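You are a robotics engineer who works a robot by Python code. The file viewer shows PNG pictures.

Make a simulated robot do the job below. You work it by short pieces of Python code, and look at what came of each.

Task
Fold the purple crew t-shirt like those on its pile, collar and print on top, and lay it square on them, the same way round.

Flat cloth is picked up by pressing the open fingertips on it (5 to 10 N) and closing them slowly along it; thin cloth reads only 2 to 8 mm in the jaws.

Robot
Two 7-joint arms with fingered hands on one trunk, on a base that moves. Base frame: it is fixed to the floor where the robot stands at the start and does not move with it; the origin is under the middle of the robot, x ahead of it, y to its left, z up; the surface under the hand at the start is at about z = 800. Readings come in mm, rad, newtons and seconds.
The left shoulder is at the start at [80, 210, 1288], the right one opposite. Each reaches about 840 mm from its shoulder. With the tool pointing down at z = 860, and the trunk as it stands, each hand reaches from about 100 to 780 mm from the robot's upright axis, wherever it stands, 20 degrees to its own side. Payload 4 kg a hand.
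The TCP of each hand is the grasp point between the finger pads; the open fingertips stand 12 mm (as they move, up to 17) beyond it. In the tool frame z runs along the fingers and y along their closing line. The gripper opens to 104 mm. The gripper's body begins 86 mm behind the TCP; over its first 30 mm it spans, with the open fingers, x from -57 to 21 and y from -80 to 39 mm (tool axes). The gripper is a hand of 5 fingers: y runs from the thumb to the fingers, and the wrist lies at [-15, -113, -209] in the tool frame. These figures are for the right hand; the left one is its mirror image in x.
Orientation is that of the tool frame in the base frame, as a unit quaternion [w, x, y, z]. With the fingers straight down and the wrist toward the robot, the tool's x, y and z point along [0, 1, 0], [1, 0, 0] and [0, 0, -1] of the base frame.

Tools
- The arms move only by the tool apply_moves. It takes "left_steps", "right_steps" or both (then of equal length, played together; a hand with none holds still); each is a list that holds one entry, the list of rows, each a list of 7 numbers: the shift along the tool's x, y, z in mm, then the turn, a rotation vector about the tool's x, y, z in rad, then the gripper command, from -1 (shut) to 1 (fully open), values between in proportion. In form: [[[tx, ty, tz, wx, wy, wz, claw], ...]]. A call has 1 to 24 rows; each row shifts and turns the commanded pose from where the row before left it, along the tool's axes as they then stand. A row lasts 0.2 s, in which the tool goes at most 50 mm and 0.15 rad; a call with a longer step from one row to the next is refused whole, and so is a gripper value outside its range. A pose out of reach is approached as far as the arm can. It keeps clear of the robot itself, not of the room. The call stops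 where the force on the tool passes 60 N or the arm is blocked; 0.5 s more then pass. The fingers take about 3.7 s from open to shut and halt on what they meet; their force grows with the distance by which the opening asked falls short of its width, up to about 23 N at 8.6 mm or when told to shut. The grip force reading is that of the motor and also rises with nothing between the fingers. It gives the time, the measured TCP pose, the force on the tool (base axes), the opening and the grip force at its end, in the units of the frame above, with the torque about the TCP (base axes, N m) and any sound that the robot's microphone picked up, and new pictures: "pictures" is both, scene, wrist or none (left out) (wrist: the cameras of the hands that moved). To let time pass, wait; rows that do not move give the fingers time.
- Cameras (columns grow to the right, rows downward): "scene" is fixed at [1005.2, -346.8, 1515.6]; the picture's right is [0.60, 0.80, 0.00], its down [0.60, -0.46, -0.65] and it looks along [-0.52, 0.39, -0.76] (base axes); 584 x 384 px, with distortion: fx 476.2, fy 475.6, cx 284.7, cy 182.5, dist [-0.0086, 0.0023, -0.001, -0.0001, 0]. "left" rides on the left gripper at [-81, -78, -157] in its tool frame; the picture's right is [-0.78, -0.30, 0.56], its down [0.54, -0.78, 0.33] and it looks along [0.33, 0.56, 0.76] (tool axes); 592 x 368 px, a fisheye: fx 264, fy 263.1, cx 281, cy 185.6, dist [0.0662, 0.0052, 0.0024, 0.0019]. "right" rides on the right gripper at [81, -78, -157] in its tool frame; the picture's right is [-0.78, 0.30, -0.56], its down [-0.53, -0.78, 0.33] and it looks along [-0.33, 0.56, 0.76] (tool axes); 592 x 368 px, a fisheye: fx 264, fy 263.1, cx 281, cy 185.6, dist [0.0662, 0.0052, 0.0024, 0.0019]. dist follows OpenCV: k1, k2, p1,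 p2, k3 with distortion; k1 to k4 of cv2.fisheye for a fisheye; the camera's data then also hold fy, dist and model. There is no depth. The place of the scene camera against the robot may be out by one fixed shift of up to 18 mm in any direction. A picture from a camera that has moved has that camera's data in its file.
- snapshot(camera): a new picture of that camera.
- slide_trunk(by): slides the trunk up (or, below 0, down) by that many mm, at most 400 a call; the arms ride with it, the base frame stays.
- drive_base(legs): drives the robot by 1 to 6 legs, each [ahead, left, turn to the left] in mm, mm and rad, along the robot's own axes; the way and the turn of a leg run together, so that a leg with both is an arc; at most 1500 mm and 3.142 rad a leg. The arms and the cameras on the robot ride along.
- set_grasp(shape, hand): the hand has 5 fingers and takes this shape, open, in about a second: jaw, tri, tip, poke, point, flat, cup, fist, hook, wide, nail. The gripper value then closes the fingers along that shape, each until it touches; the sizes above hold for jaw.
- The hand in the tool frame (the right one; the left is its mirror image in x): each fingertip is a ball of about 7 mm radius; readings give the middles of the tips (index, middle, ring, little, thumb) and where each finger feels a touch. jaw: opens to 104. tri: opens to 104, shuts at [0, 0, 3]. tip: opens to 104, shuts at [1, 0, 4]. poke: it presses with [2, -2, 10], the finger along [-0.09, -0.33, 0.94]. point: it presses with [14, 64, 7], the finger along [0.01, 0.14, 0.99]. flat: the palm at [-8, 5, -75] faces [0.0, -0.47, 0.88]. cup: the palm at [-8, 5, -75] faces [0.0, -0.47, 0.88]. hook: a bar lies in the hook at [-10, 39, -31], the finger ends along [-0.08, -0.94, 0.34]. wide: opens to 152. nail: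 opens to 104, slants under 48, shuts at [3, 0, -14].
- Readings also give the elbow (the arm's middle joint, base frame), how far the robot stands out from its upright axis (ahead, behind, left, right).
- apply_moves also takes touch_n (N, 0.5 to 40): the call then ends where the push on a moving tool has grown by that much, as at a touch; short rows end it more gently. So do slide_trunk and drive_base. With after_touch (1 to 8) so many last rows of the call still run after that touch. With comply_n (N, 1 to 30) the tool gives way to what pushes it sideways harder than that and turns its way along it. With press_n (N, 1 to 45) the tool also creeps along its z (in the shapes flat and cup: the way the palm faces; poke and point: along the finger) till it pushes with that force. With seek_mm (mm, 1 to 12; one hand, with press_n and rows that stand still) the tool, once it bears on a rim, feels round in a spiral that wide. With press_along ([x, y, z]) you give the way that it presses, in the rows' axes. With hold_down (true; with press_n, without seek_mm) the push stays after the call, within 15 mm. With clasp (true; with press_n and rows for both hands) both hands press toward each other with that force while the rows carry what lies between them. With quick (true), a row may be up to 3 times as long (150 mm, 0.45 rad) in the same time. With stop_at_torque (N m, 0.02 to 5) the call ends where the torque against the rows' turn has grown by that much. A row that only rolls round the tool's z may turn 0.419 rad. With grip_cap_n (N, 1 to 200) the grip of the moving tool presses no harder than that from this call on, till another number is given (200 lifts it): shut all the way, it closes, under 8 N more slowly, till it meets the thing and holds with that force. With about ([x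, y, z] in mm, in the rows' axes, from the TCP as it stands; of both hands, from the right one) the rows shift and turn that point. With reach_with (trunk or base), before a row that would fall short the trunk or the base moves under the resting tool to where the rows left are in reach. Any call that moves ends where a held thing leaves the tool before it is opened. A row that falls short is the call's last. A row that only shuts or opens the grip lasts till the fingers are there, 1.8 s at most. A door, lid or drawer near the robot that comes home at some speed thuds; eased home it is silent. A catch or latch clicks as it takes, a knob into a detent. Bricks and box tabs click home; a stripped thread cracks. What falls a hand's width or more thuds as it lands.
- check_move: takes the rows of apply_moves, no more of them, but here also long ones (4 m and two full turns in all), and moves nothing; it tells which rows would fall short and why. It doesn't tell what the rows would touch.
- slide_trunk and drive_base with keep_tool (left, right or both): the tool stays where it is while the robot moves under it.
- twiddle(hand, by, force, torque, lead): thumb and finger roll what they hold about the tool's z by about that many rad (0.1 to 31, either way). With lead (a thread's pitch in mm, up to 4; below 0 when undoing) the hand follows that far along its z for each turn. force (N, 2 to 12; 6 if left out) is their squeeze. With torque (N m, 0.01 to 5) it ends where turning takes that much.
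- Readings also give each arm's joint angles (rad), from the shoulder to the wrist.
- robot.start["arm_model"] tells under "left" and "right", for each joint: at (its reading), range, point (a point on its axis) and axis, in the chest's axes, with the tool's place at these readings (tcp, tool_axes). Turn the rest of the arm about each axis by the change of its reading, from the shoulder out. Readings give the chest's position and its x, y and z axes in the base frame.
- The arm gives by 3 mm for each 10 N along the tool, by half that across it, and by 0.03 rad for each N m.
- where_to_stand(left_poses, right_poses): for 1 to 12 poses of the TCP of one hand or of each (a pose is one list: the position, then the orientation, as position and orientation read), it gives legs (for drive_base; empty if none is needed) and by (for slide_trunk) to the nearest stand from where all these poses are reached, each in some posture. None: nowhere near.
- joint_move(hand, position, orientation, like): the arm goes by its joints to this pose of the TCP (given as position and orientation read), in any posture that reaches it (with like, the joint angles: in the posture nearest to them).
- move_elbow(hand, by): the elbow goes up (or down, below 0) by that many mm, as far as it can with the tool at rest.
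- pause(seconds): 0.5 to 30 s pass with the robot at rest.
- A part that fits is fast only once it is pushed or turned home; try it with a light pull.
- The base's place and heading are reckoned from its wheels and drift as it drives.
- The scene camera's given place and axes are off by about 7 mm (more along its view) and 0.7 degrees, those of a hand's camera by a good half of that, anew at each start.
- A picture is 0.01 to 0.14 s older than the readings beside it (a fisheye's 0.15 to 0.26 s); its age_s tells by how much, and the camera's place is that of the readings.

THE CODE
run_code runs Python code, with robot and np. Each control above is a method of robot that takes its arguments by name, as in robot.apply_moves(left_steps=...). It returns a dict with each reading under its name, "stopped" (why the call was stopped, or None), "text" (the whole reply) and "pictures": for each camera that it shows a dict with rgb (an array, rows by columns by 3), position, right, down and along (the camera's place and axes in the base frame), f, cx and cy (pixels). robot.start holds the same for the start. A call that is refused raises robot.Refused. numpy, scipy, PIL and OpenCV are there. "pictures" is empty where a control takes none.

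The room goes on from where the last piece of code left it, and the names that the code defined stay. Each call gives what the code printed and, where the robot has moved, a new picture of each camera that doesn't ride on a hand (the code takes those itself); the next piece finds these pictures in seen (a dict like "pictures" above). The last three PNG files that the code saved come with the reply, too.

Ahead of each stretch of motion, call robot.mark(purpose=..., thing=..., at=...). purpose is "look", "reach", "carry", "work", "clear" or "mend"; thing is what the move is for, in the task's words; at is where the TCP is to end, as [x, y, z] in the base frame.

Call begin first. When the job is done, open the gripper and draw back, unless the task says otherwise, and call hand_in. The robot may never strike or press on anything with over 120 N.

Request:
begin()

```text
The code runs in /workdir/runs/start0.
t: 0.0
left_position: [508.3, 124.5, 1097.6]
left_orientation: [0.0, 0.707, 0.707, 0.0]
left_wrist_force: [0.0, 0.0, 0.0]
left_torque: [0.0, 0.0, 0.0]
left_opening: 103.6
left_grasp_force: 0.1
left_shape: jaw
left_fingertips: [[-6.3, 58.1, 2.6], [11.2, 58.9, 4.0], [27.6, 60.6, 0.0], [43.9, 57.7, -18.8], [0.4, -59.4, 1.2]]
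left_joint angles: [-0.909, 0.927, 0.906, 1.885, -0.675, -1.698, -0.389]
left_elbow: [210.0, 17.0, 1099.0]
right_position: [356.0, -238.0, 1043.5]
right_orientation: [-0.001, 0.707, 0.707, 0.001]
right_wrist_force: [0.0, 0.0, 0.0]
right_torque: [0.0, 0.0, 0.0]
right_opening: 103.6
right_grasp_force: 0.0
right_shape: jaw
right_fingertips: [[6.3, 58.1, 2.6], [-11.1, 59.1, 4.0], [-27.1, 58.8, 0.1], [-42.9, 56.8, -18.6], [0.7, -58.5, 1.4]]
right_joint angles: [1.473, 0.415, -1.337, 2.435, 0.426, -1.806, 0.239]
right_elbow: [72.0, -328.0, 1012.0]
trunk travel left (down, up): [-663.0, 177.0]
robot x, y, heading: [-0.5, 0.5, 0.001]
stands out: [580.0, 270.0, 300.0, 390.0]
chest position: [2.5, -1.1, 1292.3]
chest axes: [[1.0, 0.0, -0.0019], [0.0, 1.0, 0.0009], [0.0019, -0.0009, 1.0]]
at 0 s; pictures: scene
```

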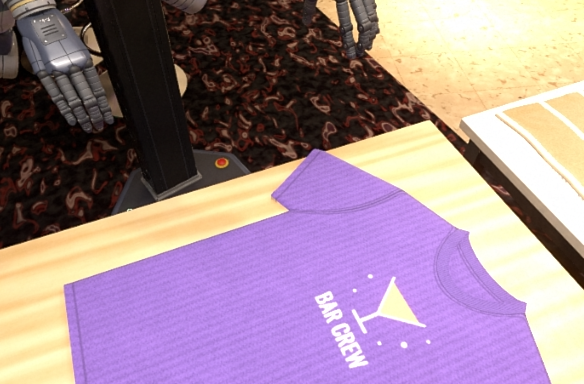

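```python
from PIL import Image
import cv2
print(robot.start.keys())
def save(p,name,s=2):
    im=Image.fromarray(p['rgb']); im=im.resize((im.width*s,im.height*s),Image.LANCZOS); im.save(name)
P={}
for c in ['scene','left','right']:
    r=robot.snapshot(camera=c)
    p=r['pictures'][c]; P[c]=p
    print(c,{k:v for k,v in p.items() if k!='rgb'})
    save(p,c+'.png')
print(robot.start['arm_model'])
```

```text
dict_keys(['stopped', 'text', 't', 'left_position', 'left_orientation', 'left_wrist_force', 'left_torque', 'left_opening', 'left_grasp_force', 'left_shape', 'left_fingertips', 'left_joint angles', 'left_elbow', 'right_position', 'right_orientation', 'right_wrist_force', 'right_torque', 'right_opening', 'right_grasp_force', 'right_shape', 'right_fingertips', 'right_joint angles', 'right_elbow', 'trunk travel left (down, up)', 'robot x, y, heading', 'stands out', 'chest position', 'chest axes', 'pictures', 'arm_model'])
scene {'position': array([1005.2, -346.8, 1515.6]), 'right': array([0.6028, 0.7979, 0.    ]), 'down': array([ 0.6035, -0.4559, -0.6542]), 'along': array([-0.522 ,  0.3943, -0.7563]), 'f': 476.2, 'cx': 284.7, 'cy': 182.5, 'fy': 475.6, 'dist': array([-0.0086,  0.0023, -0.001 , -0.0001,  0.    ]), 'model': 'radial', 'age_s': 0.111}
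left {'position': array([ 429.9,   43.8, 1255. ]), 'right': array([-0.2979, -0.7747, -0.5577]), 'down': array([-0.7763,  0.5366, -0.3307]), 'along': array([ 0.5554,  0.3346, -0.7613]), 'f': 264.0, 'cx': 281.0, 'cy': 185.6, 'fy': 263.1, 'dist': array([0.0662, 0.0052, 0.0024, 0.0019]), 'model': 'fisheye', 'age_s': 0.229}
right {'position': array([ 278.1, -156.3, 1200.4]), 'right': array([ 0.2963, -0.778 ,  0.554 ]), 'down': array([-0.7776, -0.5333, -0.333 ]), 'along': array([ 0.5546, -0.3321, -0.763 ]), 'f': 264.0, 'cx': 281.0, 'cy': 185.6, 'fy': 263.1, 'dist': array([0.0662, 0.0052, 0.0024, 0.0019]), 'model': 'fisheye', 'age_s': 0.177}
{'left': {'at': [-0.90984, 0.92747, 0.90565, 1.88513, -0.67632, -1.69821, -0.38991], 'range': [[-1.8675, 1.8675], [-1.15192, 2.16421], [-2.56563, 2.56563], [0.03491, 2.56563], [-2.86234, 2.86234], [-2.00713, 2.00713], [-3.00197, 3.00197]], 'point': [[77.4, 211.2, 66.1], [77.5, 211.1, -3.9], [121.9, 154.2, -57.8], [208.3, 17.7, -193.4], [256.4, 64.7, -122.1], [389.8, 141.7, 11.8], [432.2, 141.6, -44.0]], 'axis': [[-0.0019, 0.0009, 1.0], [-0.7894, -0.6138, -0.001], [-0.4923, 0.6322, 0.5984], [-0.1987, -0.7509, 0.6298], [-0.6537, -0.3772, -0.656], [0.302, -0.9249, 0.2309], [-0.6051, 0.0011, 0.7961]], 'slides': [False, False, False, False, False, False, False], 'tcp': [504.1, 126.4, -197.0], 'tool_axes': [[0.0005, 1.0, -0.001], [1.0, -0.0005, 0.0041], [0.0041, -0.001, -1.0]]}, 'right': {'at': [1.47393, 0.41574, -1.33657, 2.43439, 0.42603, -1.80624, 0.23894], 'range': [[-1.8675, 1.8675], [-1.15192, 2.16421], [-2.56563, 2.56563], [0.03491, 2.56563], [-2.86234, 2.86234], [-2.00713, 2.00713], [-3.00197, 3.00197]], 'point': [[77.4, -208.8, 66.4], [77.5, -208.9, -3.6], [81.2, -245.1, -85.9], [70.0, -327.4, -279.8], [113.1, -298.3, -196.7], [237.8, -251.3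, -42.2], [280.2, -251.3, -97.9]], 'axis': [[0.0019, -0.0009, -1.0], [-0.9953, -0.0967, -0.0018], [0.0408, -0.4028, -0.9144], [-0.1457, -0.9077, 0.3934], [0.6112, 0.2301, 0.7573], [0.1888, -0.9716, 0.1428], [0.6048, 0.0005, -0.7964]], 'slides': [False, False, False, False, False, False, False], 'tcp': [352.1, -236.2, -251.0], 'tool_axes': [[-0.0003, 1.0, 0.0004], [1.0, 0.0003, 0.0038], [0.0038, 0.0004, -1.0]]}}
at 0 s; pictures: scene.png, left.png, right.png
```

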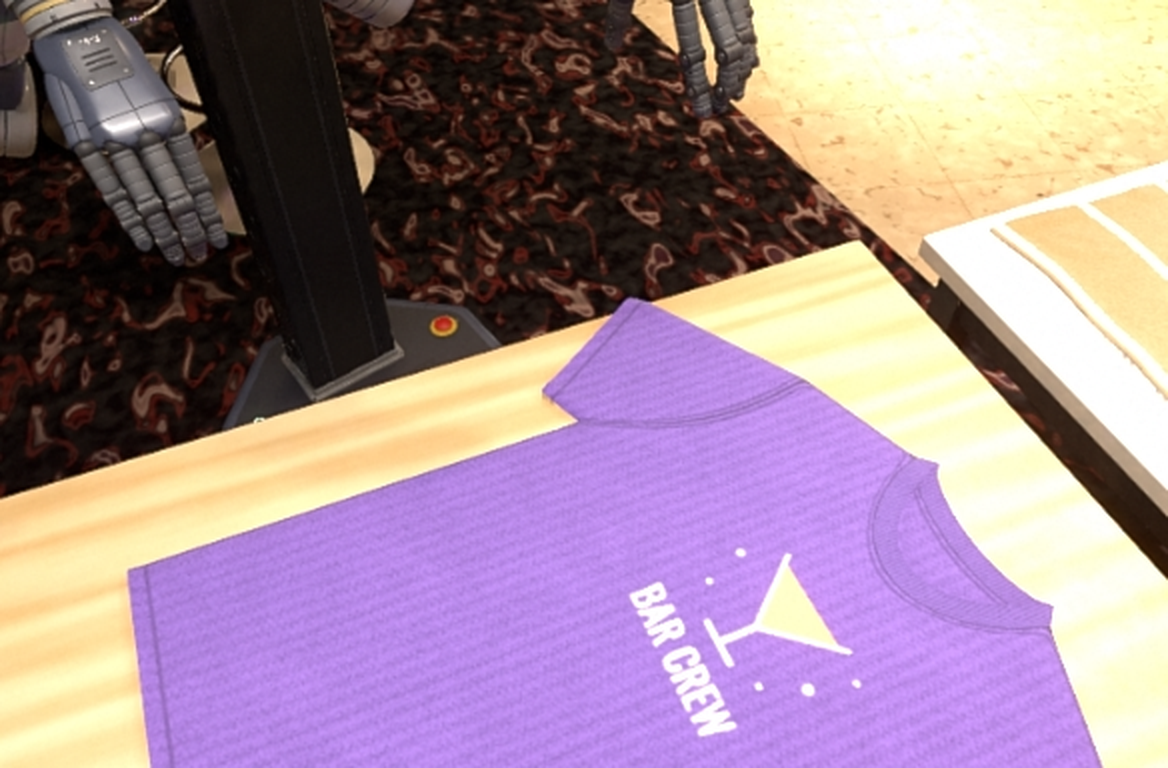

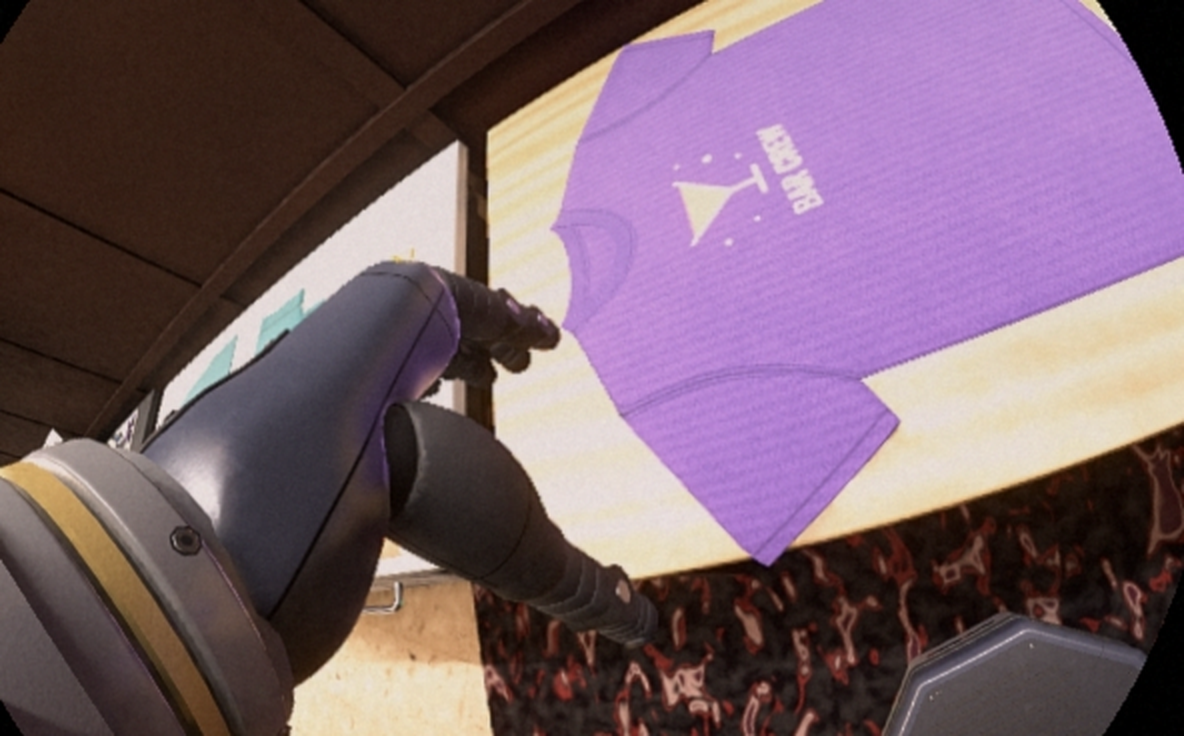

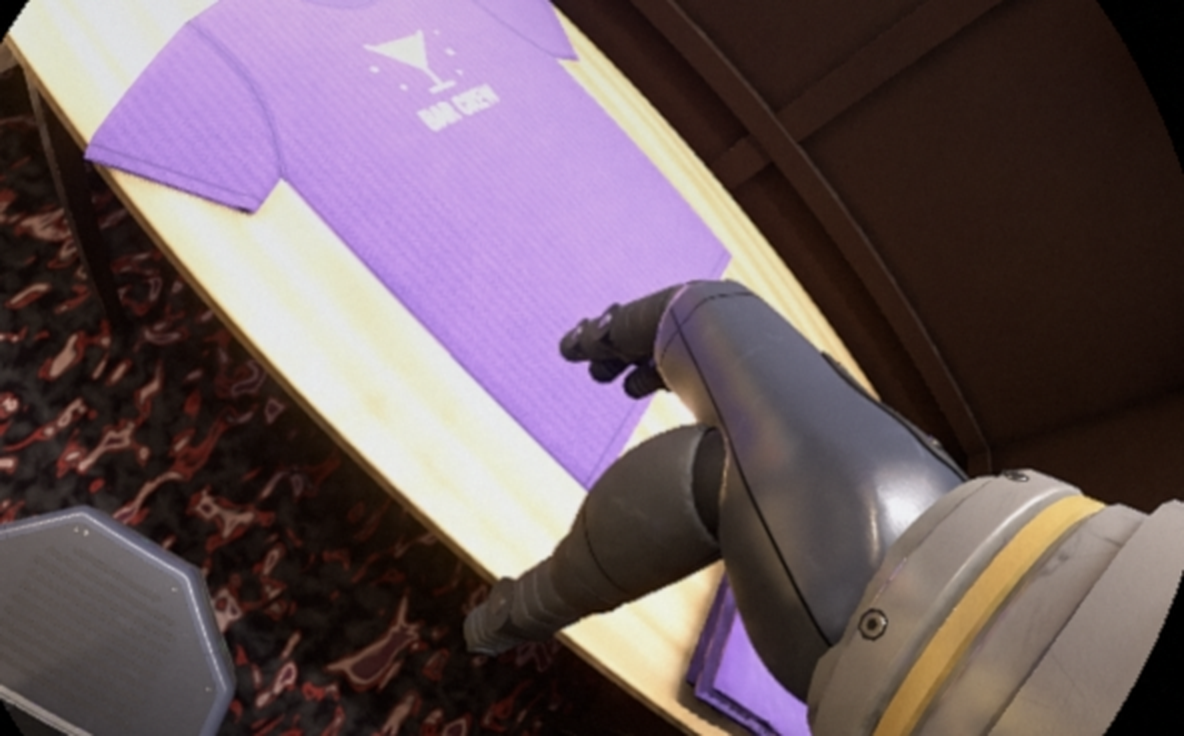

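```python
from scipy.spatial.transform import Rotation as Rot
def proj(p,X):
    X=np.asarray(X,float); d=X-p['position']
    x=d@p['right']; y=d@p['down']; z=d@p['along']
    if p['model']=='fisheye':
        r=np.hypot(x,y); th=np.arctan2(r,z); k=p['dist']
        thd=th*(1+k[0]*th**2+k[1]*th**4+k[2]*th**6+k[3]*th**8)
        s=thd/np.maximum(r,1e-9)
        u=p['f']*x*s+p['cx']; v=p['fy']*y*s+p['cy']
        bad=th>1.45
    else:
        zz=np.maximum(z,1e-6); a=x/zz;b=y/zz; r2=a*a+b*b;k=p['dist']
        rad=1+k[0]*r2+k[1]*r2*r2+k[4]*r2**3
        u=p['f']*(a*rad+2*k[2]*a*b+k[3]*(r2+2*a*a))+p['cx']; v=p['fy']*(b*rad+k[2]*(r2+2*b*b)+2*k[3]*a*b)+p['cy']
        bad=z<=0
    u=np.where(bad,-1e4,u);v=np.where(bad,-1e4,v)
    return np.stack([u,v],-1)
def ray(p,u,v):
    K=np.array([[p['f'],0,p['cx']],[0,p['fy'],p['cy']],[0,0,1]])
    if p['model']=='fisheye':
        a=(u-p['cx'])/p['f'];b=(v-p['cy'])/p['fy'];thd=np.hypot(a,b);k=p['dist'];th=thd
        for i in range(30):
            th=thd/(1+k[0]*th**2+k[1]*th**4+k[2]*th**6+k[3]*th**8)
        d=np.array([np.sin(th)*a/thd,np.sin(th)*b/thd,np.cos(th)])
    else:
        a,b=cv2.undistortPoints(np.array([[[u,v]]],float),K,np.array(p['dist']))[0,0]
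        d=np.array([a,b,1.])
    D=d[0]*p['right']+d[1]*p['down']+d[2]*p['along']
    return D/np.linalg.norm(D)
def hit(p,u,v,z=800):
    D=ray(p,u,v); return p['position']+D*(z-p['position'][2])/D[2]
def tri(obs):
    A=np.zeros((3,3));b=np.zeros(3)
    for p,u,v in obs:
        D=ray(p,u,v);M=np.eye(3)-np.outer(D,D);A+=M;b+=M@p['position']
    X=np.linalg.solve(A,b)
    return X,[np.round(proj(p,X)-[u,v],1) for p,u,v in obs]
def ortho(p,name=None,z=800,xr=(200,1200),yr=(-950,650),s=0.8,grid=100):
    xs=np.arange(xr[1],xr[0],-1/s); ys=np.arange(yr[1],yr[0],-1/s)
    X,Y=np.meshgrid(xs,ys,indexing='ij')
    uv=proj(p,np.stack([X,Y,np.full_like(X,z)],-1)).astype(np.float32)
    im=cv2.remap(p['rgb'],uv[...,0],uv[...,1],cv2.INTER_CUBIC)
    im=np.ascontiguousarray(im)
    if grid:
        ov=im.copy()
        for x in range(int(np.ceil(xr[0]/grid))*grid,int(xr[1])+1,grid):
            r=int(round((xr[1]-x)*s)); cv2.line(ov,(0,r),(im.shape[1],r),(0,200,0),1)
        for y in range(int(np.ceil(yr[0]/grid))*grid,int(yr[1])+1,grid):
            c=int(round((yr[1]-y)*s)); cv2.line(ov,(c,0),(c,im.shape[0]),(0,200,0),1)
        im=cv2.addWeighted(im,0.6,ov,0.4,0)
        for x in range(int(np.ceil(xr[0]/grid))*grid,int(xr[1])+1,grid):
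            r=int(round((xr[1]-x)*s)); cv2.putText(im,str(x),(2,r-2),0,0.4,(255,0,0),1)
        for y in range(int(np.ceil(yr[0]/grid))*grid,int(yr[1])+1,grid):
            c=int(round((yr[1]-y)*s)); cv2.putText(im,str(y),(c+2,12),0,0.4,(255,0,0),1)
    if name: Image.fromarray(im).save(name)
    return im
for c in P: ortho(P[c],'o_'+c+'.png')
S,L,R=P['scene'],P['left'],P['right']
print(tri([(S,633/2,297/2),(L,767/2,566/2),(R,85/2,155/2)]))
print(tri([(S,580/2,421/2),(L,864/2,378/2),(R,285/2,179/2)]))
print(tri([(S,788/2,555/2),(L,692/2,245/2),(R,364/2,46/2)]))
print(tri([(S,850/2,652/2),(L,674/2,183/2),(R,421/2,30/2)]))
```

```text
(array([477.10599827, 135.065342  , 801.93351759]), [array([-0.5,  0.2]), array([-0.6,  0.6]), array([ 0.6, -0.2])])
(array([573.78417559, -11.61765884, 801.62007562]), [array([-1.4,  0.6]), array([-1. ,  1.6]), array([ 0.9, -1.1])])
(array([794.84849872,  46.29073688, 802.38131882]), [array([ 1.2, -0.3]), array([1.1, 1.6]), array([ 1.3, -0.6])])
(array([885.84541609,  20.54656645, 805.1866104 ]), [array([0.9, 0. ]), array([1. , 1.2]), array([ 0.8, -0.7])])
at 0 s; pictures: o_scene.png, o_left.png, o_right.png
```

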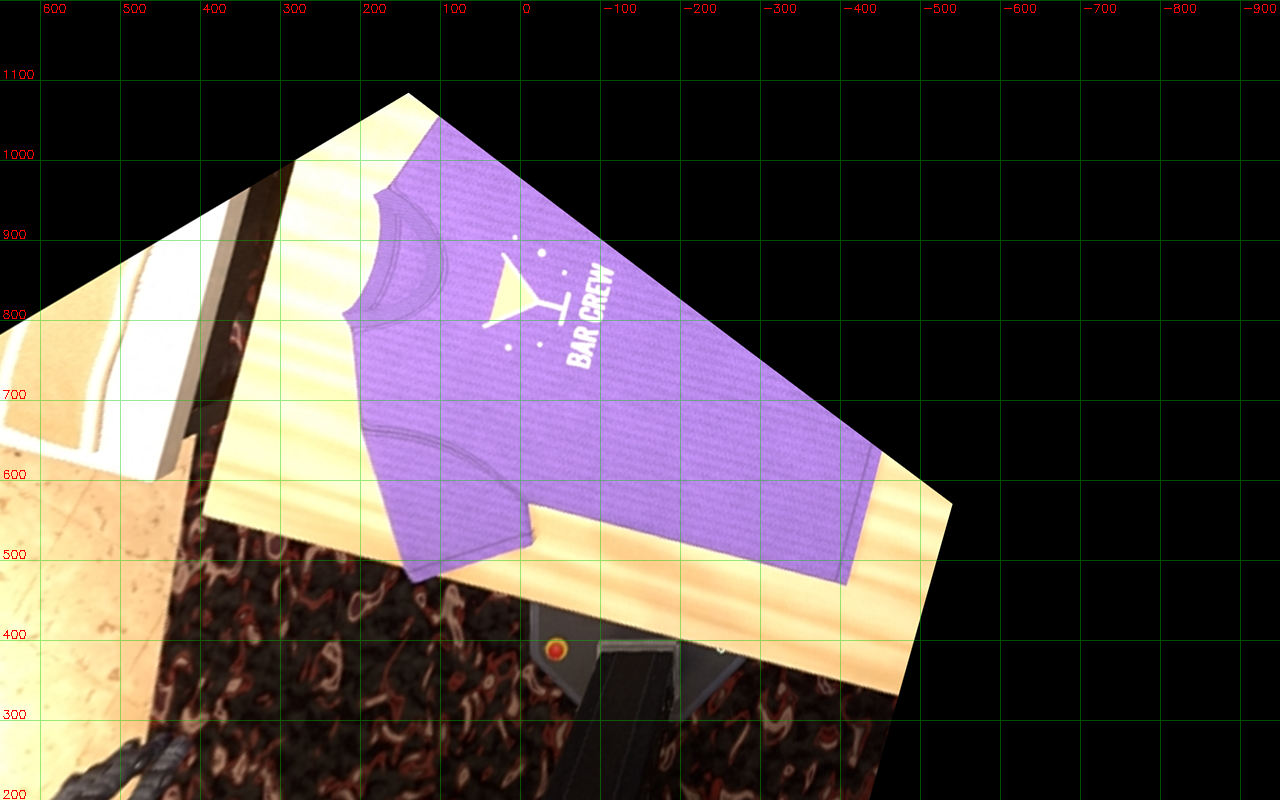

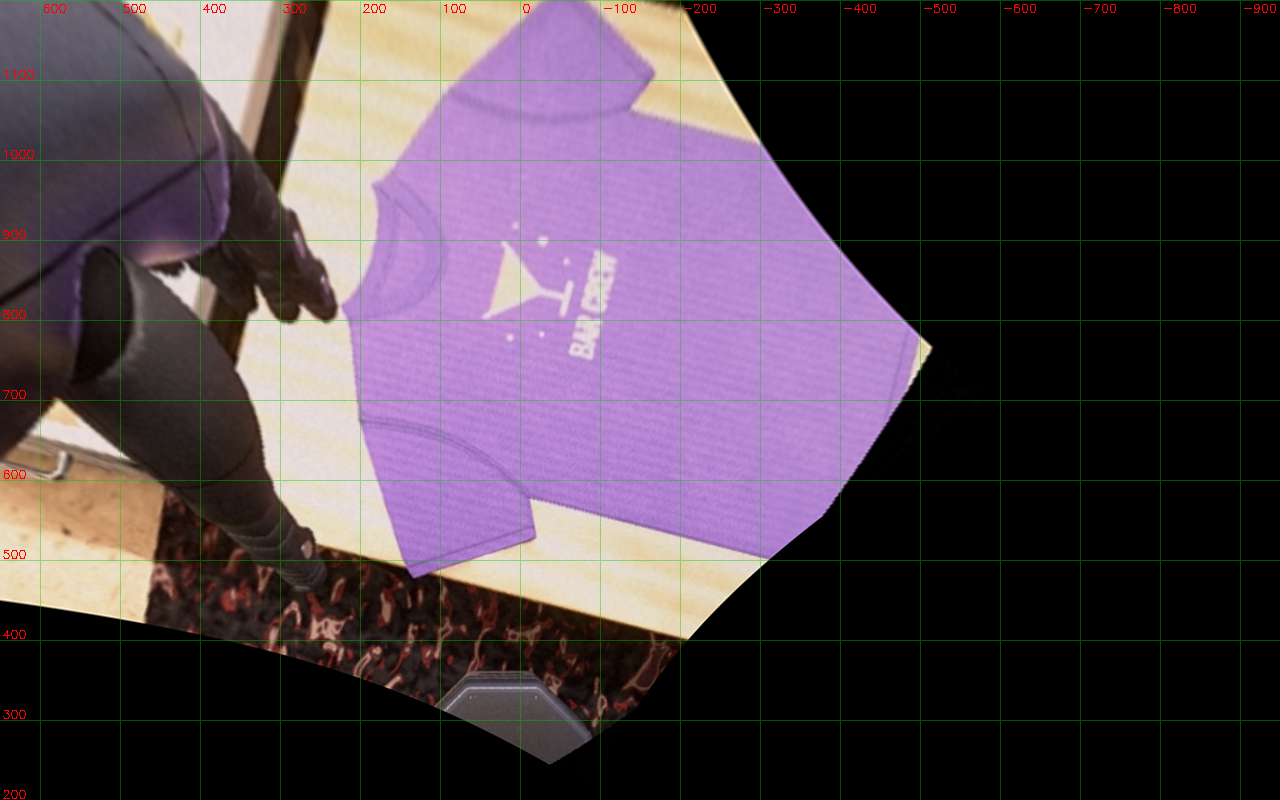

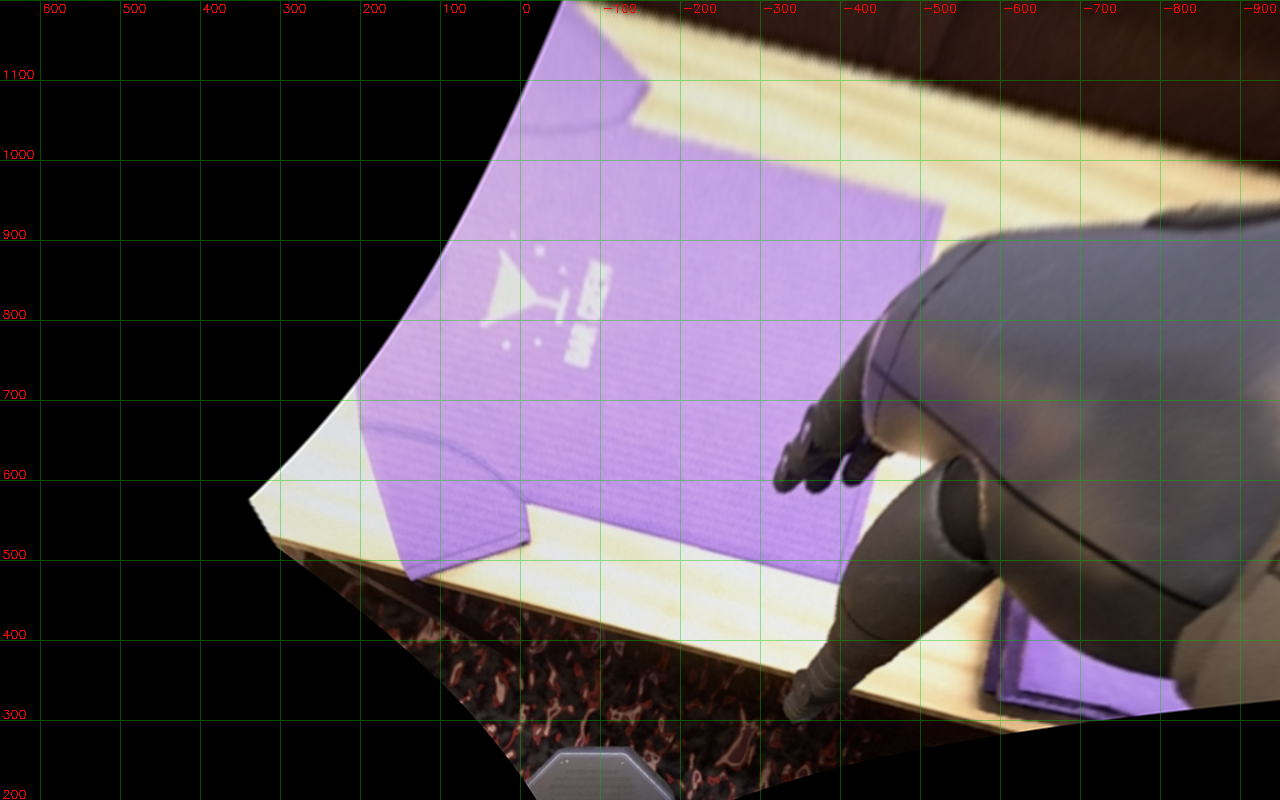

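```python
ST={'r':robot.start}
def q2R(q): return Rot.from_quat([q[1],q[2],q[3],q[0]]).as_matrix()
def R2q(Rm):
    q=Rot.from_matrix(Rm).as_quat(); return [q[3],q[0],q[1],q[2]]
R0=np.array([[0,1,0],[1,0,0],[0,0,-1.]])
def Rz(a): return Rot.from_euler('z',a,degrees=True).as_matrix()
def pose(h): 
    r=ST['r']; return np.array(r[h+'_position'],float),q2R(r[h+'_orientation'])
GR={'left':1.0,'right':1.0}
def rows_from(h,poses,start=None):
    p,Rm=start if start is not None else pose(h); rows=[]
    for (p2,R2,g) in poses:
        t=Rm.T@(np.asarray(p2)-p); w=Rot.from_matrix(Rm.T@R2).as_rotvec()
        rows.append([*map(float,t),*map(float,w),float(g)]); p,Rm=np.asarray(p2,float),R2
    return rows
def ease(n,k=0.25):
    t=(np.arange(n)+0.5)/n; v=np.minimum(1,np.minimum(t,1-t)/k) if k>0 else np.ones(n); return np.cumsum(v)/v.sum()
def line(h,p2,R2,g=None,n=None,vmax=45,wmax=0.135,k=0.25):
    p,Rm=pose(h); p2=np.asarray(p2,float); w=Rot.from_matrix(Rm.T@R2).as_rotvec()
    if n is None: n=int(max(2,np.ceil(max(np.linalg.norm(p2-p)/vmax,np.linalg.norm(w)/wmax)/(1-k))))
    g=GR[h] if g is None else g
    return [(p+(p2-p)*s,Rm@Rot.from_rotvec(w*s).as_matrix(),g) for s in ease(n,k)]
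def show(r):
    print('t',r['t'],'stopped',r['stopped'])
    for h in ['left','right']:
        print(' ',h,r[h+'_position'],'F',r[h+'_wrist_force'],'open',r[h+'_opening'],'grip',r[h+'_grasp_force'],'elbow',r[h+'_elbow'])
def go(left=None,right=None,check=False,quiet=False,**kw):
    a={}
    if left is not None: a['left_steps']=[rows_from('left',left)]
    if right is not None: a['right_steps']=[rows_from('right',right)]
    if check:
        r=robot.check_move(**a); print(r['text']); return r
    r=robot.apply_moves(**a,**kw); ST['r']=r
    if left is not None: GR['left']=left[-1][2]
    if right is not None: GR['right']=right[-1][2]
    if not quiet: show(r)
    return r
tgt=line('right',[230,-540,1070],Rz(-72)@R0)
print(len(tgt)); c=go(right=tgt,check=True)
```

```text
13
every row is in reach
right fingertips at the last pose, as now bent (base frame): [[252.0, -593.0, 1066.0], [236.0, -599.0, 1065.0], [220.0, -604.0, 1069.0], [205.0, -607.0, 1088.0], [210.0, -483.0, 1067.0]]
at 0 s; pictures: scene
```

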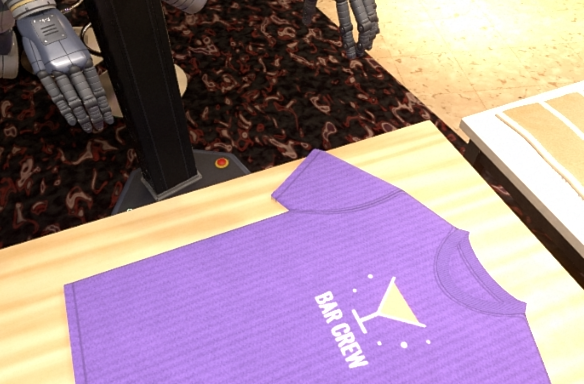

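```python
robot.mark(purpose='look',thing='pile of purple crew t-shirts',at=[230,-540,1070])
r=go(right=tgt)
R2=robot.snapshot(camera='right')['pictures']['right']
save(R2,'right.png')
ortho(R2,'o_right.png',z=800,xr=(100,1100),yr=(-1300,200))
```

```text
t 3.7 stopped None
  left [508.3, 124.3, 1097.9] F [1.5, 0.7, -0.2] open 103.6 grip 0.0 elbow [211.0, 17.0, 1099.0]
  right [228.3, -538.9, 1069.3] F [0.1, 2.1, 0.8] open 103.6 grip 0.0 elbow [65.0, -334.0, 1015.0]
at 4 s; pictures: scene, right.png, o_right.png
```

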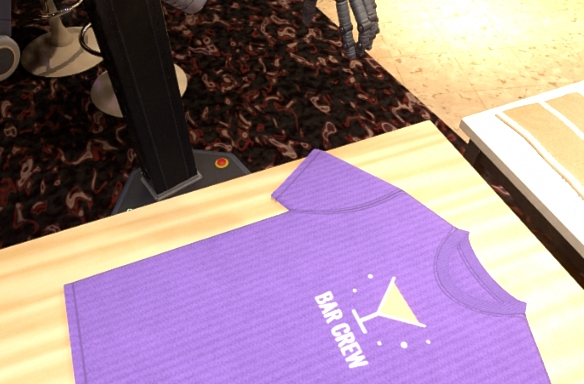

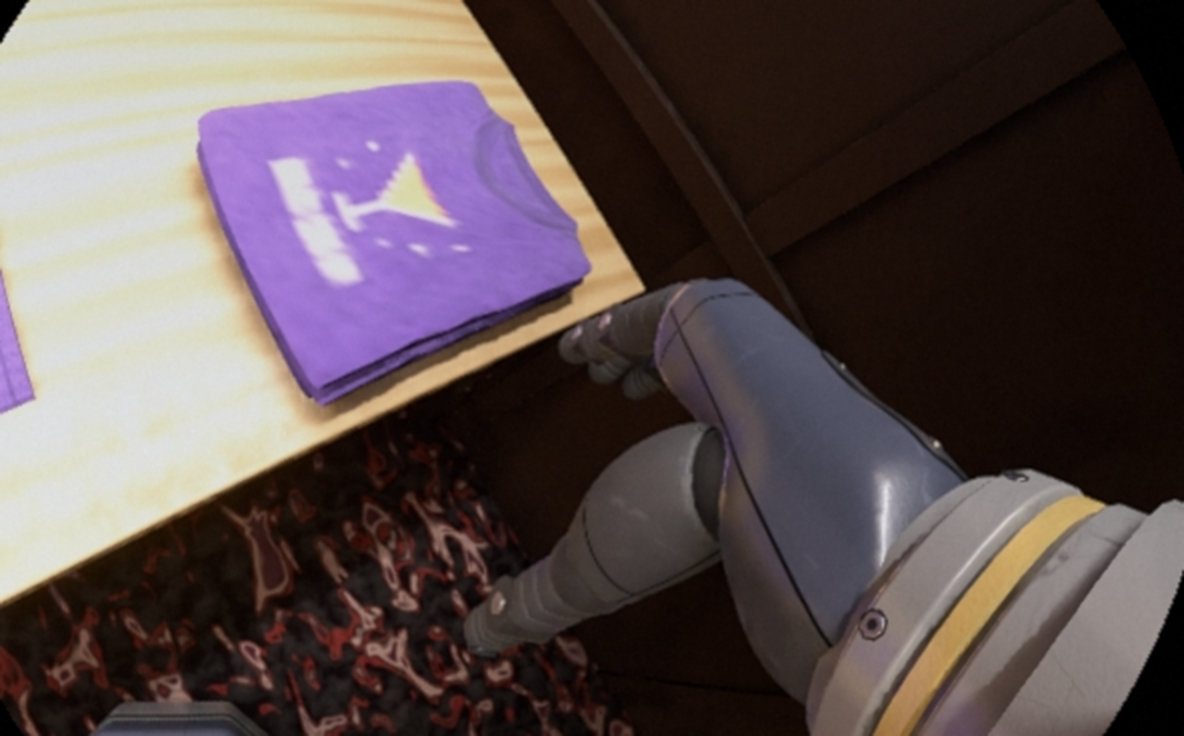

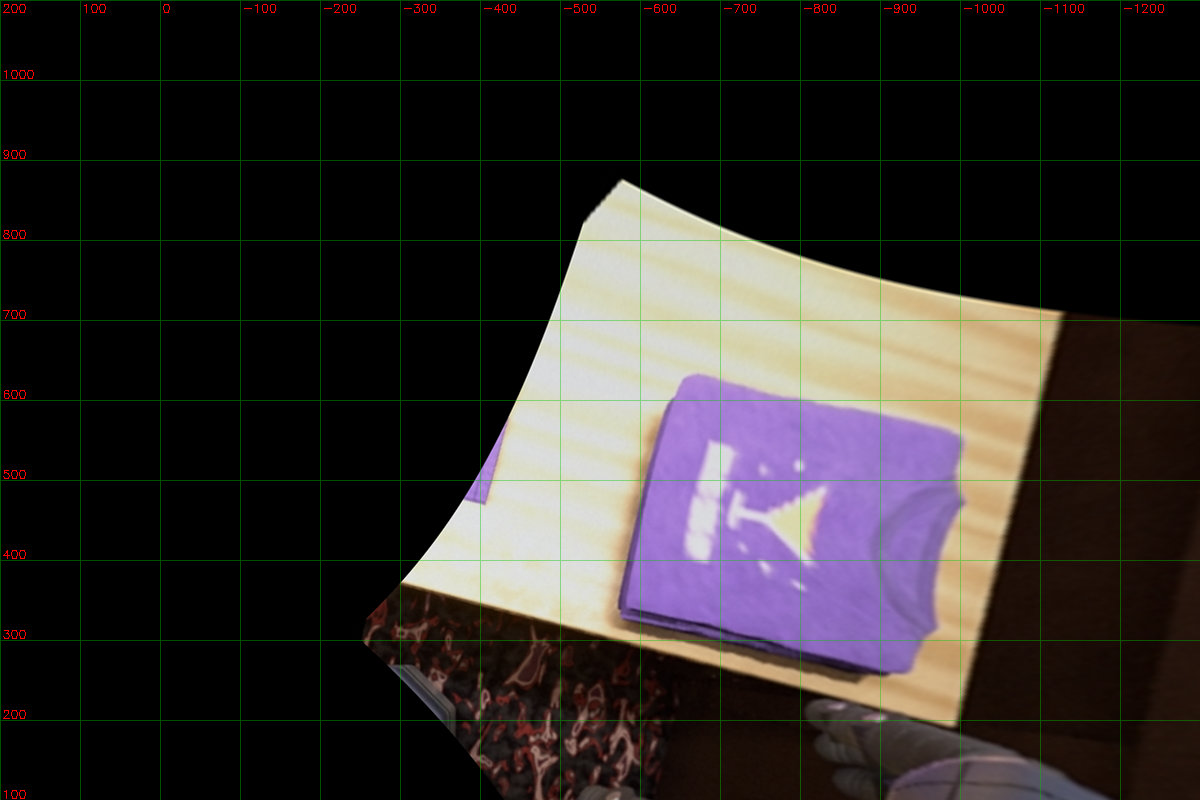

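```python
TH=-14.45
U=Rz(TH)[:,0];V=Rz(TH)[:,1]
def B(u,v,z): return U*u+V*v+np.array([0,0,z])
def T(X): X=np.asarray(X,float); return np.array([X@U,X@V,X[2]])
def orthoT(p,name=None,z=800,ur=(350,1250),vr=(-950,550),s=0.8,grid=100):
    us=np.arange(ur[1],ur[0],-1/s); vs=np.arange(vr[1],vr[0],-1/s)
    Uu,Vv=np.meshgrid(us,vs,indexing='ij')
    X=Uu[...,None]*U+Vv[...,None]*V+np.array([0,0,z])
    uv=proj(p,X).astype(np.float32)
    im=np.ascontiguousarray(cv2.remap(p['rgb'],uv[...,0],uv[...,1],cv2.INTER_CUBIC))
    if grid:
        ov=im.copy()
        xs=range(int(np.ceil(ur[0]/grid))*grid,int(ur[1])+1,grid); ys=range(int(np.ceil(vr[0]/grid))*grid,int(vr[1])+1,grid)
        for x in xs:
            r=int(round((ur[1]-x)*s)); cv2.line(ov,(0,r),(im.shape[1],r),(0,200,0),1)
        for y in ys:
            c=int(round((vr[1]-y)*s)); cv2.line(ov,(c,0),(c,im.shape[0]),(0,200,0),1)
        im=cv2.addWeighted(im,0.65,ov,0.35,0)
        for x in xs:
            r=int(round((ur[1]-x)*s)); cv2.putText(im,str(x),(2,r-2),0,0.4,(255,0,0),1)
        for y in ys:
            c=int(round((vr[1]-y)*s)); cv2.putText(im,str(y),(c+2,12),0,0.4,(255,0,0),1)
    if name: Image.fromarray(im).save(name)
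    return im
print(tri([(R,697/2,694/2),(R2,322/2,403/2)]))
print(tri([(R,712/2,686/2),(R2,318/2,388/2)]))
orthoT(R2,'a.png',z=828,ur=(400,850),vr=(-950,-400),s=2,grid=50)
orthoT(S,'b.png',z=802,ur=(400,1100),vr=(-350,500),s=1.4,grid=50)
im=Image.fromarray(R2['rgb'][20:230,80:320]).resize((1200,1050),Image.BICUBIC); im.save('c.png')
```

```text
(array([ 323.57167757, -567.93997071,  830.92631997]), [array([ 0.2, -0.7]), array([0.6, 0.7])])
(array([ 332.60129562, -567.81433528,  847.31054273]), [array([ 0.2, -0.5]), array([0.5, 0.5])])
at 4 s; pictures: a.png, b.png, c.png
```

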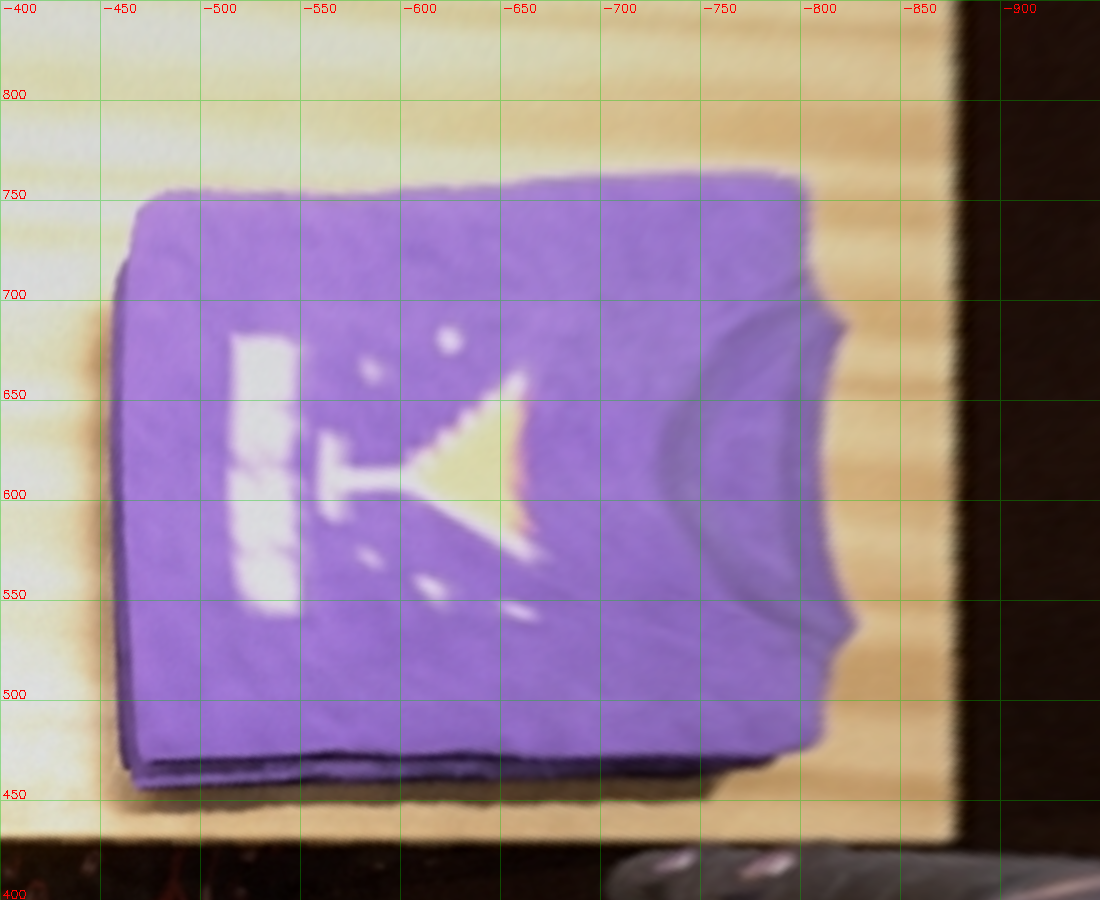

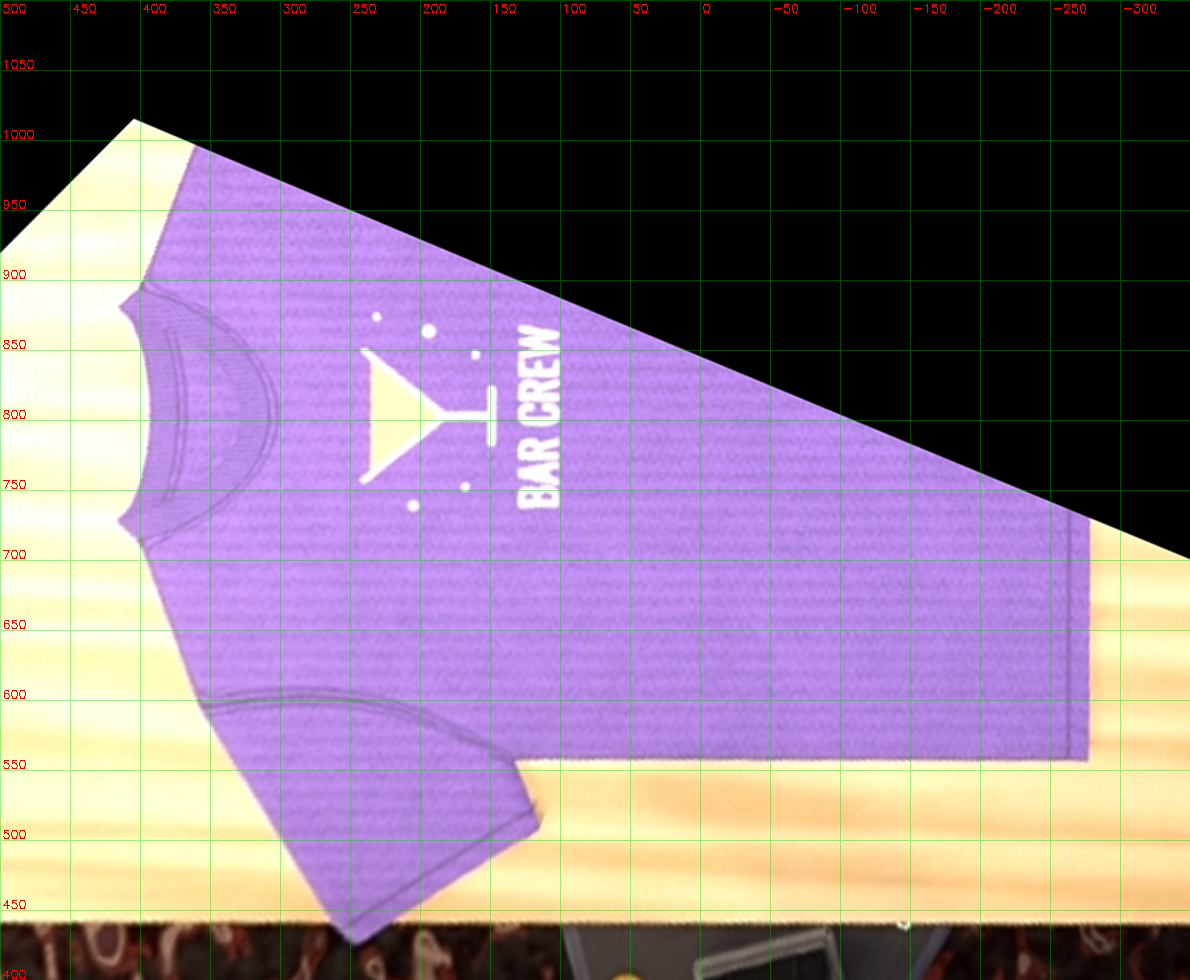

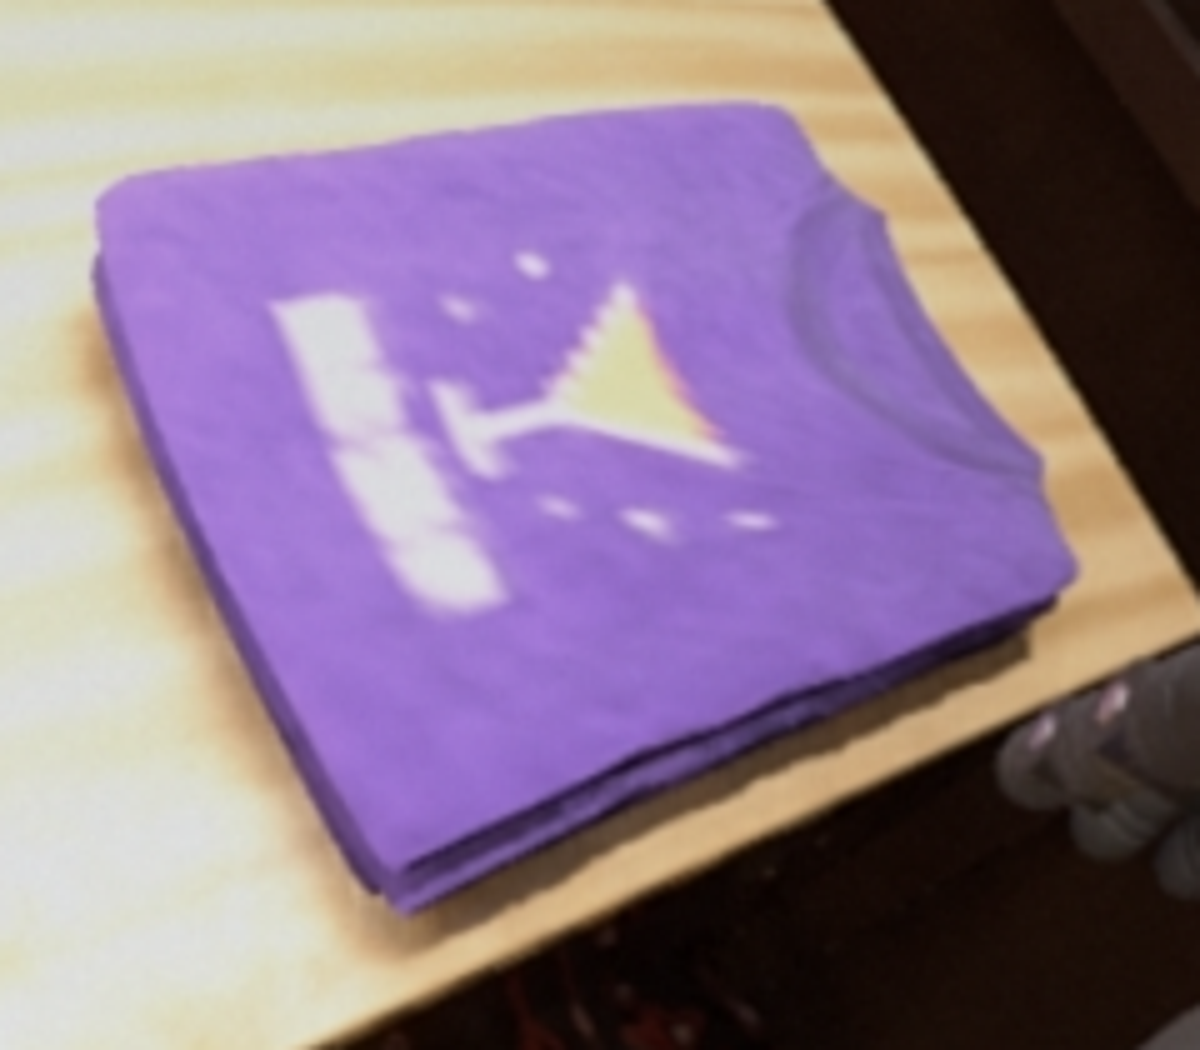

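```python
def base_leg(u,v,head_deg):
    x,y,hd=ST['r']['robot x, y, heading']
    d=B(u,v,0)[:2]-np.array([x,y]); th=np.radians(TH+head_deg)-hd
    a=-(hd+th/2); d=np.array([[np.cos(a),-np.sin(a)],[np.sin(a),np.cos(a)]])@d
    d/=np.sinc(th/2/np.pi)
    return [float(d[0]),float(d[1]),float(th)]
leg=base_leg(280,50,0); print(leg)
robot.mark(purpose='reach',thing='purple crew t-shirt',at=B(661,-252,815).tolist())
r=robot.drive_base(legs=[leg]); ST['r']=r; show(r); print(r['robot x, y, heading'],T(r['robot x, y, heading']))
print({k:v for k,v in r['pictures']['scene'].items() if k!='rgb'})
L1=robot.snapshot(camera='left')['pictures']['left'];R1=robot.snapshot(camera='right')['pictures']['right']
orthoT(L1,'a.png',z=802);orthoT(R1,'b.png',z=802)
```

```text
[285.39268618010396, 13.849990938616365, -0.2532000769131806]
t 6.5 stopped None
  left [811.8, -20.6, 1097.9] F [0.0, -0.8, 0.4] open 103.6 grip 0.1 elbow [497.0, -55.0, 1099.0]
  right [382.6, -599.0, 1068.9] F [0.3, 2.4, 1.2] open 103.6 grip 0.0 elbow [272.0, -360.0, 1015.0]
[287.4, -23.1, -0.235] [ 2.84072582e+02  4.93471214e+01 -2.35000000e-01]
{'position': array([1005.2, -346.9, 1515.6]), 'right': array([0.6028, 0.7979, 0.    ]), 'down': array([ 0.6035, -0.4559, -0.6542]), 'along': array([-0.522 ,  0.3943, -0.7563]), 'f': 476.2, 'cx': 284.7, 'cy': 182.5, 'fy': 475.6, 'dist': array([-0.0086,  0.0023, -0.001 , -0.0001,  0.    ]), 'model': 'radial', 'age_s': 0.086}
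at 6 s; pictures: scene, a.png, b.png
```

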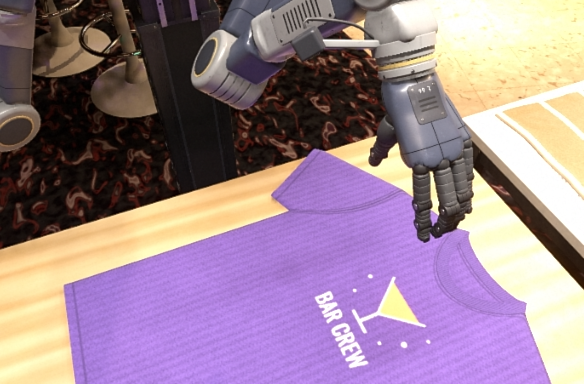

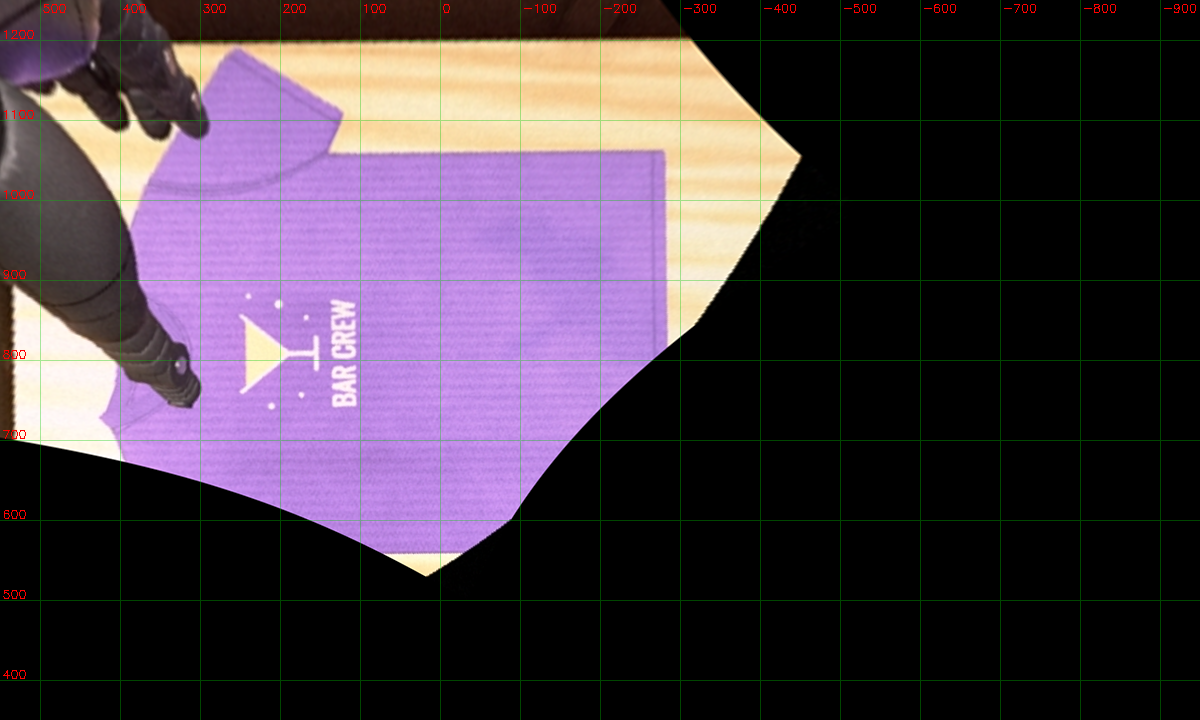

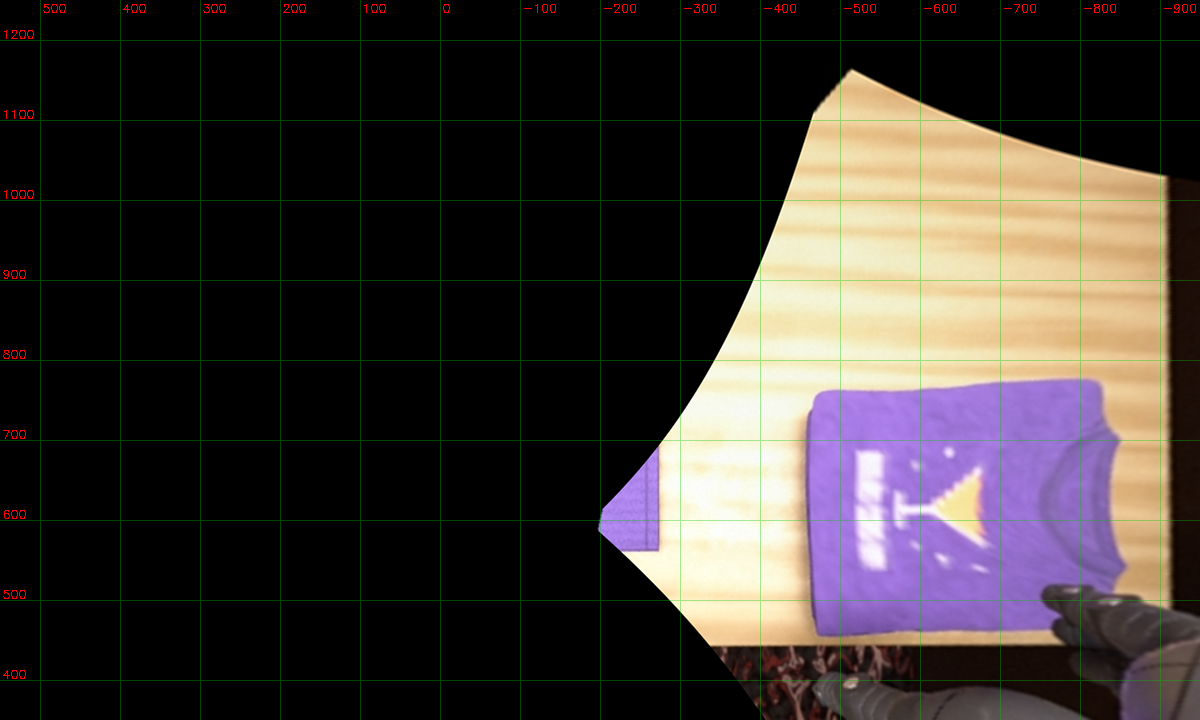

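```python
def invT(p,u,v,z): return proj(p,B(u,v,z))
ims=[]
for z in [830,840]:
    a=orthoT(R2,z=z,ur=(430,800),vr=(-880,-430),s=1.4,grid=50); b=orthoT(R1,z=z,ur=(430,800),vr=(-880,-430),s=1.4,grid=50)
    ims.append(np.hstack([a,b]))
Image.fromarray(np.vstack(ims)).save('a.png')
# height by correlation of print
for z in range(815,860,5):
    a=orthoT(R2,z=z,ur=(520,700),vr=(-700,-490),s=1,grid=0)[...,1].astype(np.float32); b=orthoT(R1,z=z,ur=(520,700),vr=(-700,-490),s=1,grid=0)[...,1].astype(np.float32)
    print(z,np.round(cv2.phaseCorrelate(a-a.mean(),b-b.mean())[0],1),round(np.corrcoef(a.ravel(),b.ravel())[0,1],3))
RT=Rz(TH)@R0
def Rh(yaw=0,tilt=0):
    # tilt>0: fingertips lean along the hand's +y (away from the wrist)
    return Rz(TH+yaw)@R0@Rot.from_euler('x',-tilt,degrees=True).as_matrix()
print(T(Rh(0,30)[:,2]))
seqL=[(B(662,352,815),Rh(),0),(B(915,352,1035),Rh(),0),(B(660,352,825),Rh(0,35),0),(B(930,352,815),Rh(),0),(B(680,352,1035),Rh(),0),(B(900,352,825),Rh(0,-25),0)]
seqR=[(p+V*(-252-352),R_,g) for p,R_,g in seqL]
c=go(seqL,seqR,check=True)
```

```text
815 [-4.4  7.9] 0.783
820 [-4.2  5.1] 0.844
825 [-4.  3.] 0.899
830 [-3.8  0.1] 0.936
835 [-1.6 -0.5] 0.94
840 [-2.1 -4.7] 0.908
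845 [-0.2  0.9] 0.855
850 [-1.8 -9.6] 0.798
855 [ -0.9 -11.2] 0.747
[ 5.00000000e-01  4.04442545e-18 -8.66025404e-01]
every row is in reach
left fingertips at the last pose, as now bent (base frame): [[1007.0, 98.0, 797.0], [1012.0, 115.0, 796.0], [1019.0, 130.0, 799.0], [1028.0, 144.0, 818.0], [906.0, 131.0, 847.0]]
right fingertips at the last pose, as now bent (base frame): [[860.0, -476.0, 798.0], [856.0, -492.0, 797.0], [854.0, -509.0, 801.0], [856.0, -525.0, 819.0], [756.0, -455.0, 848.0]]
at 6 s; pictures: scene, a.png
```

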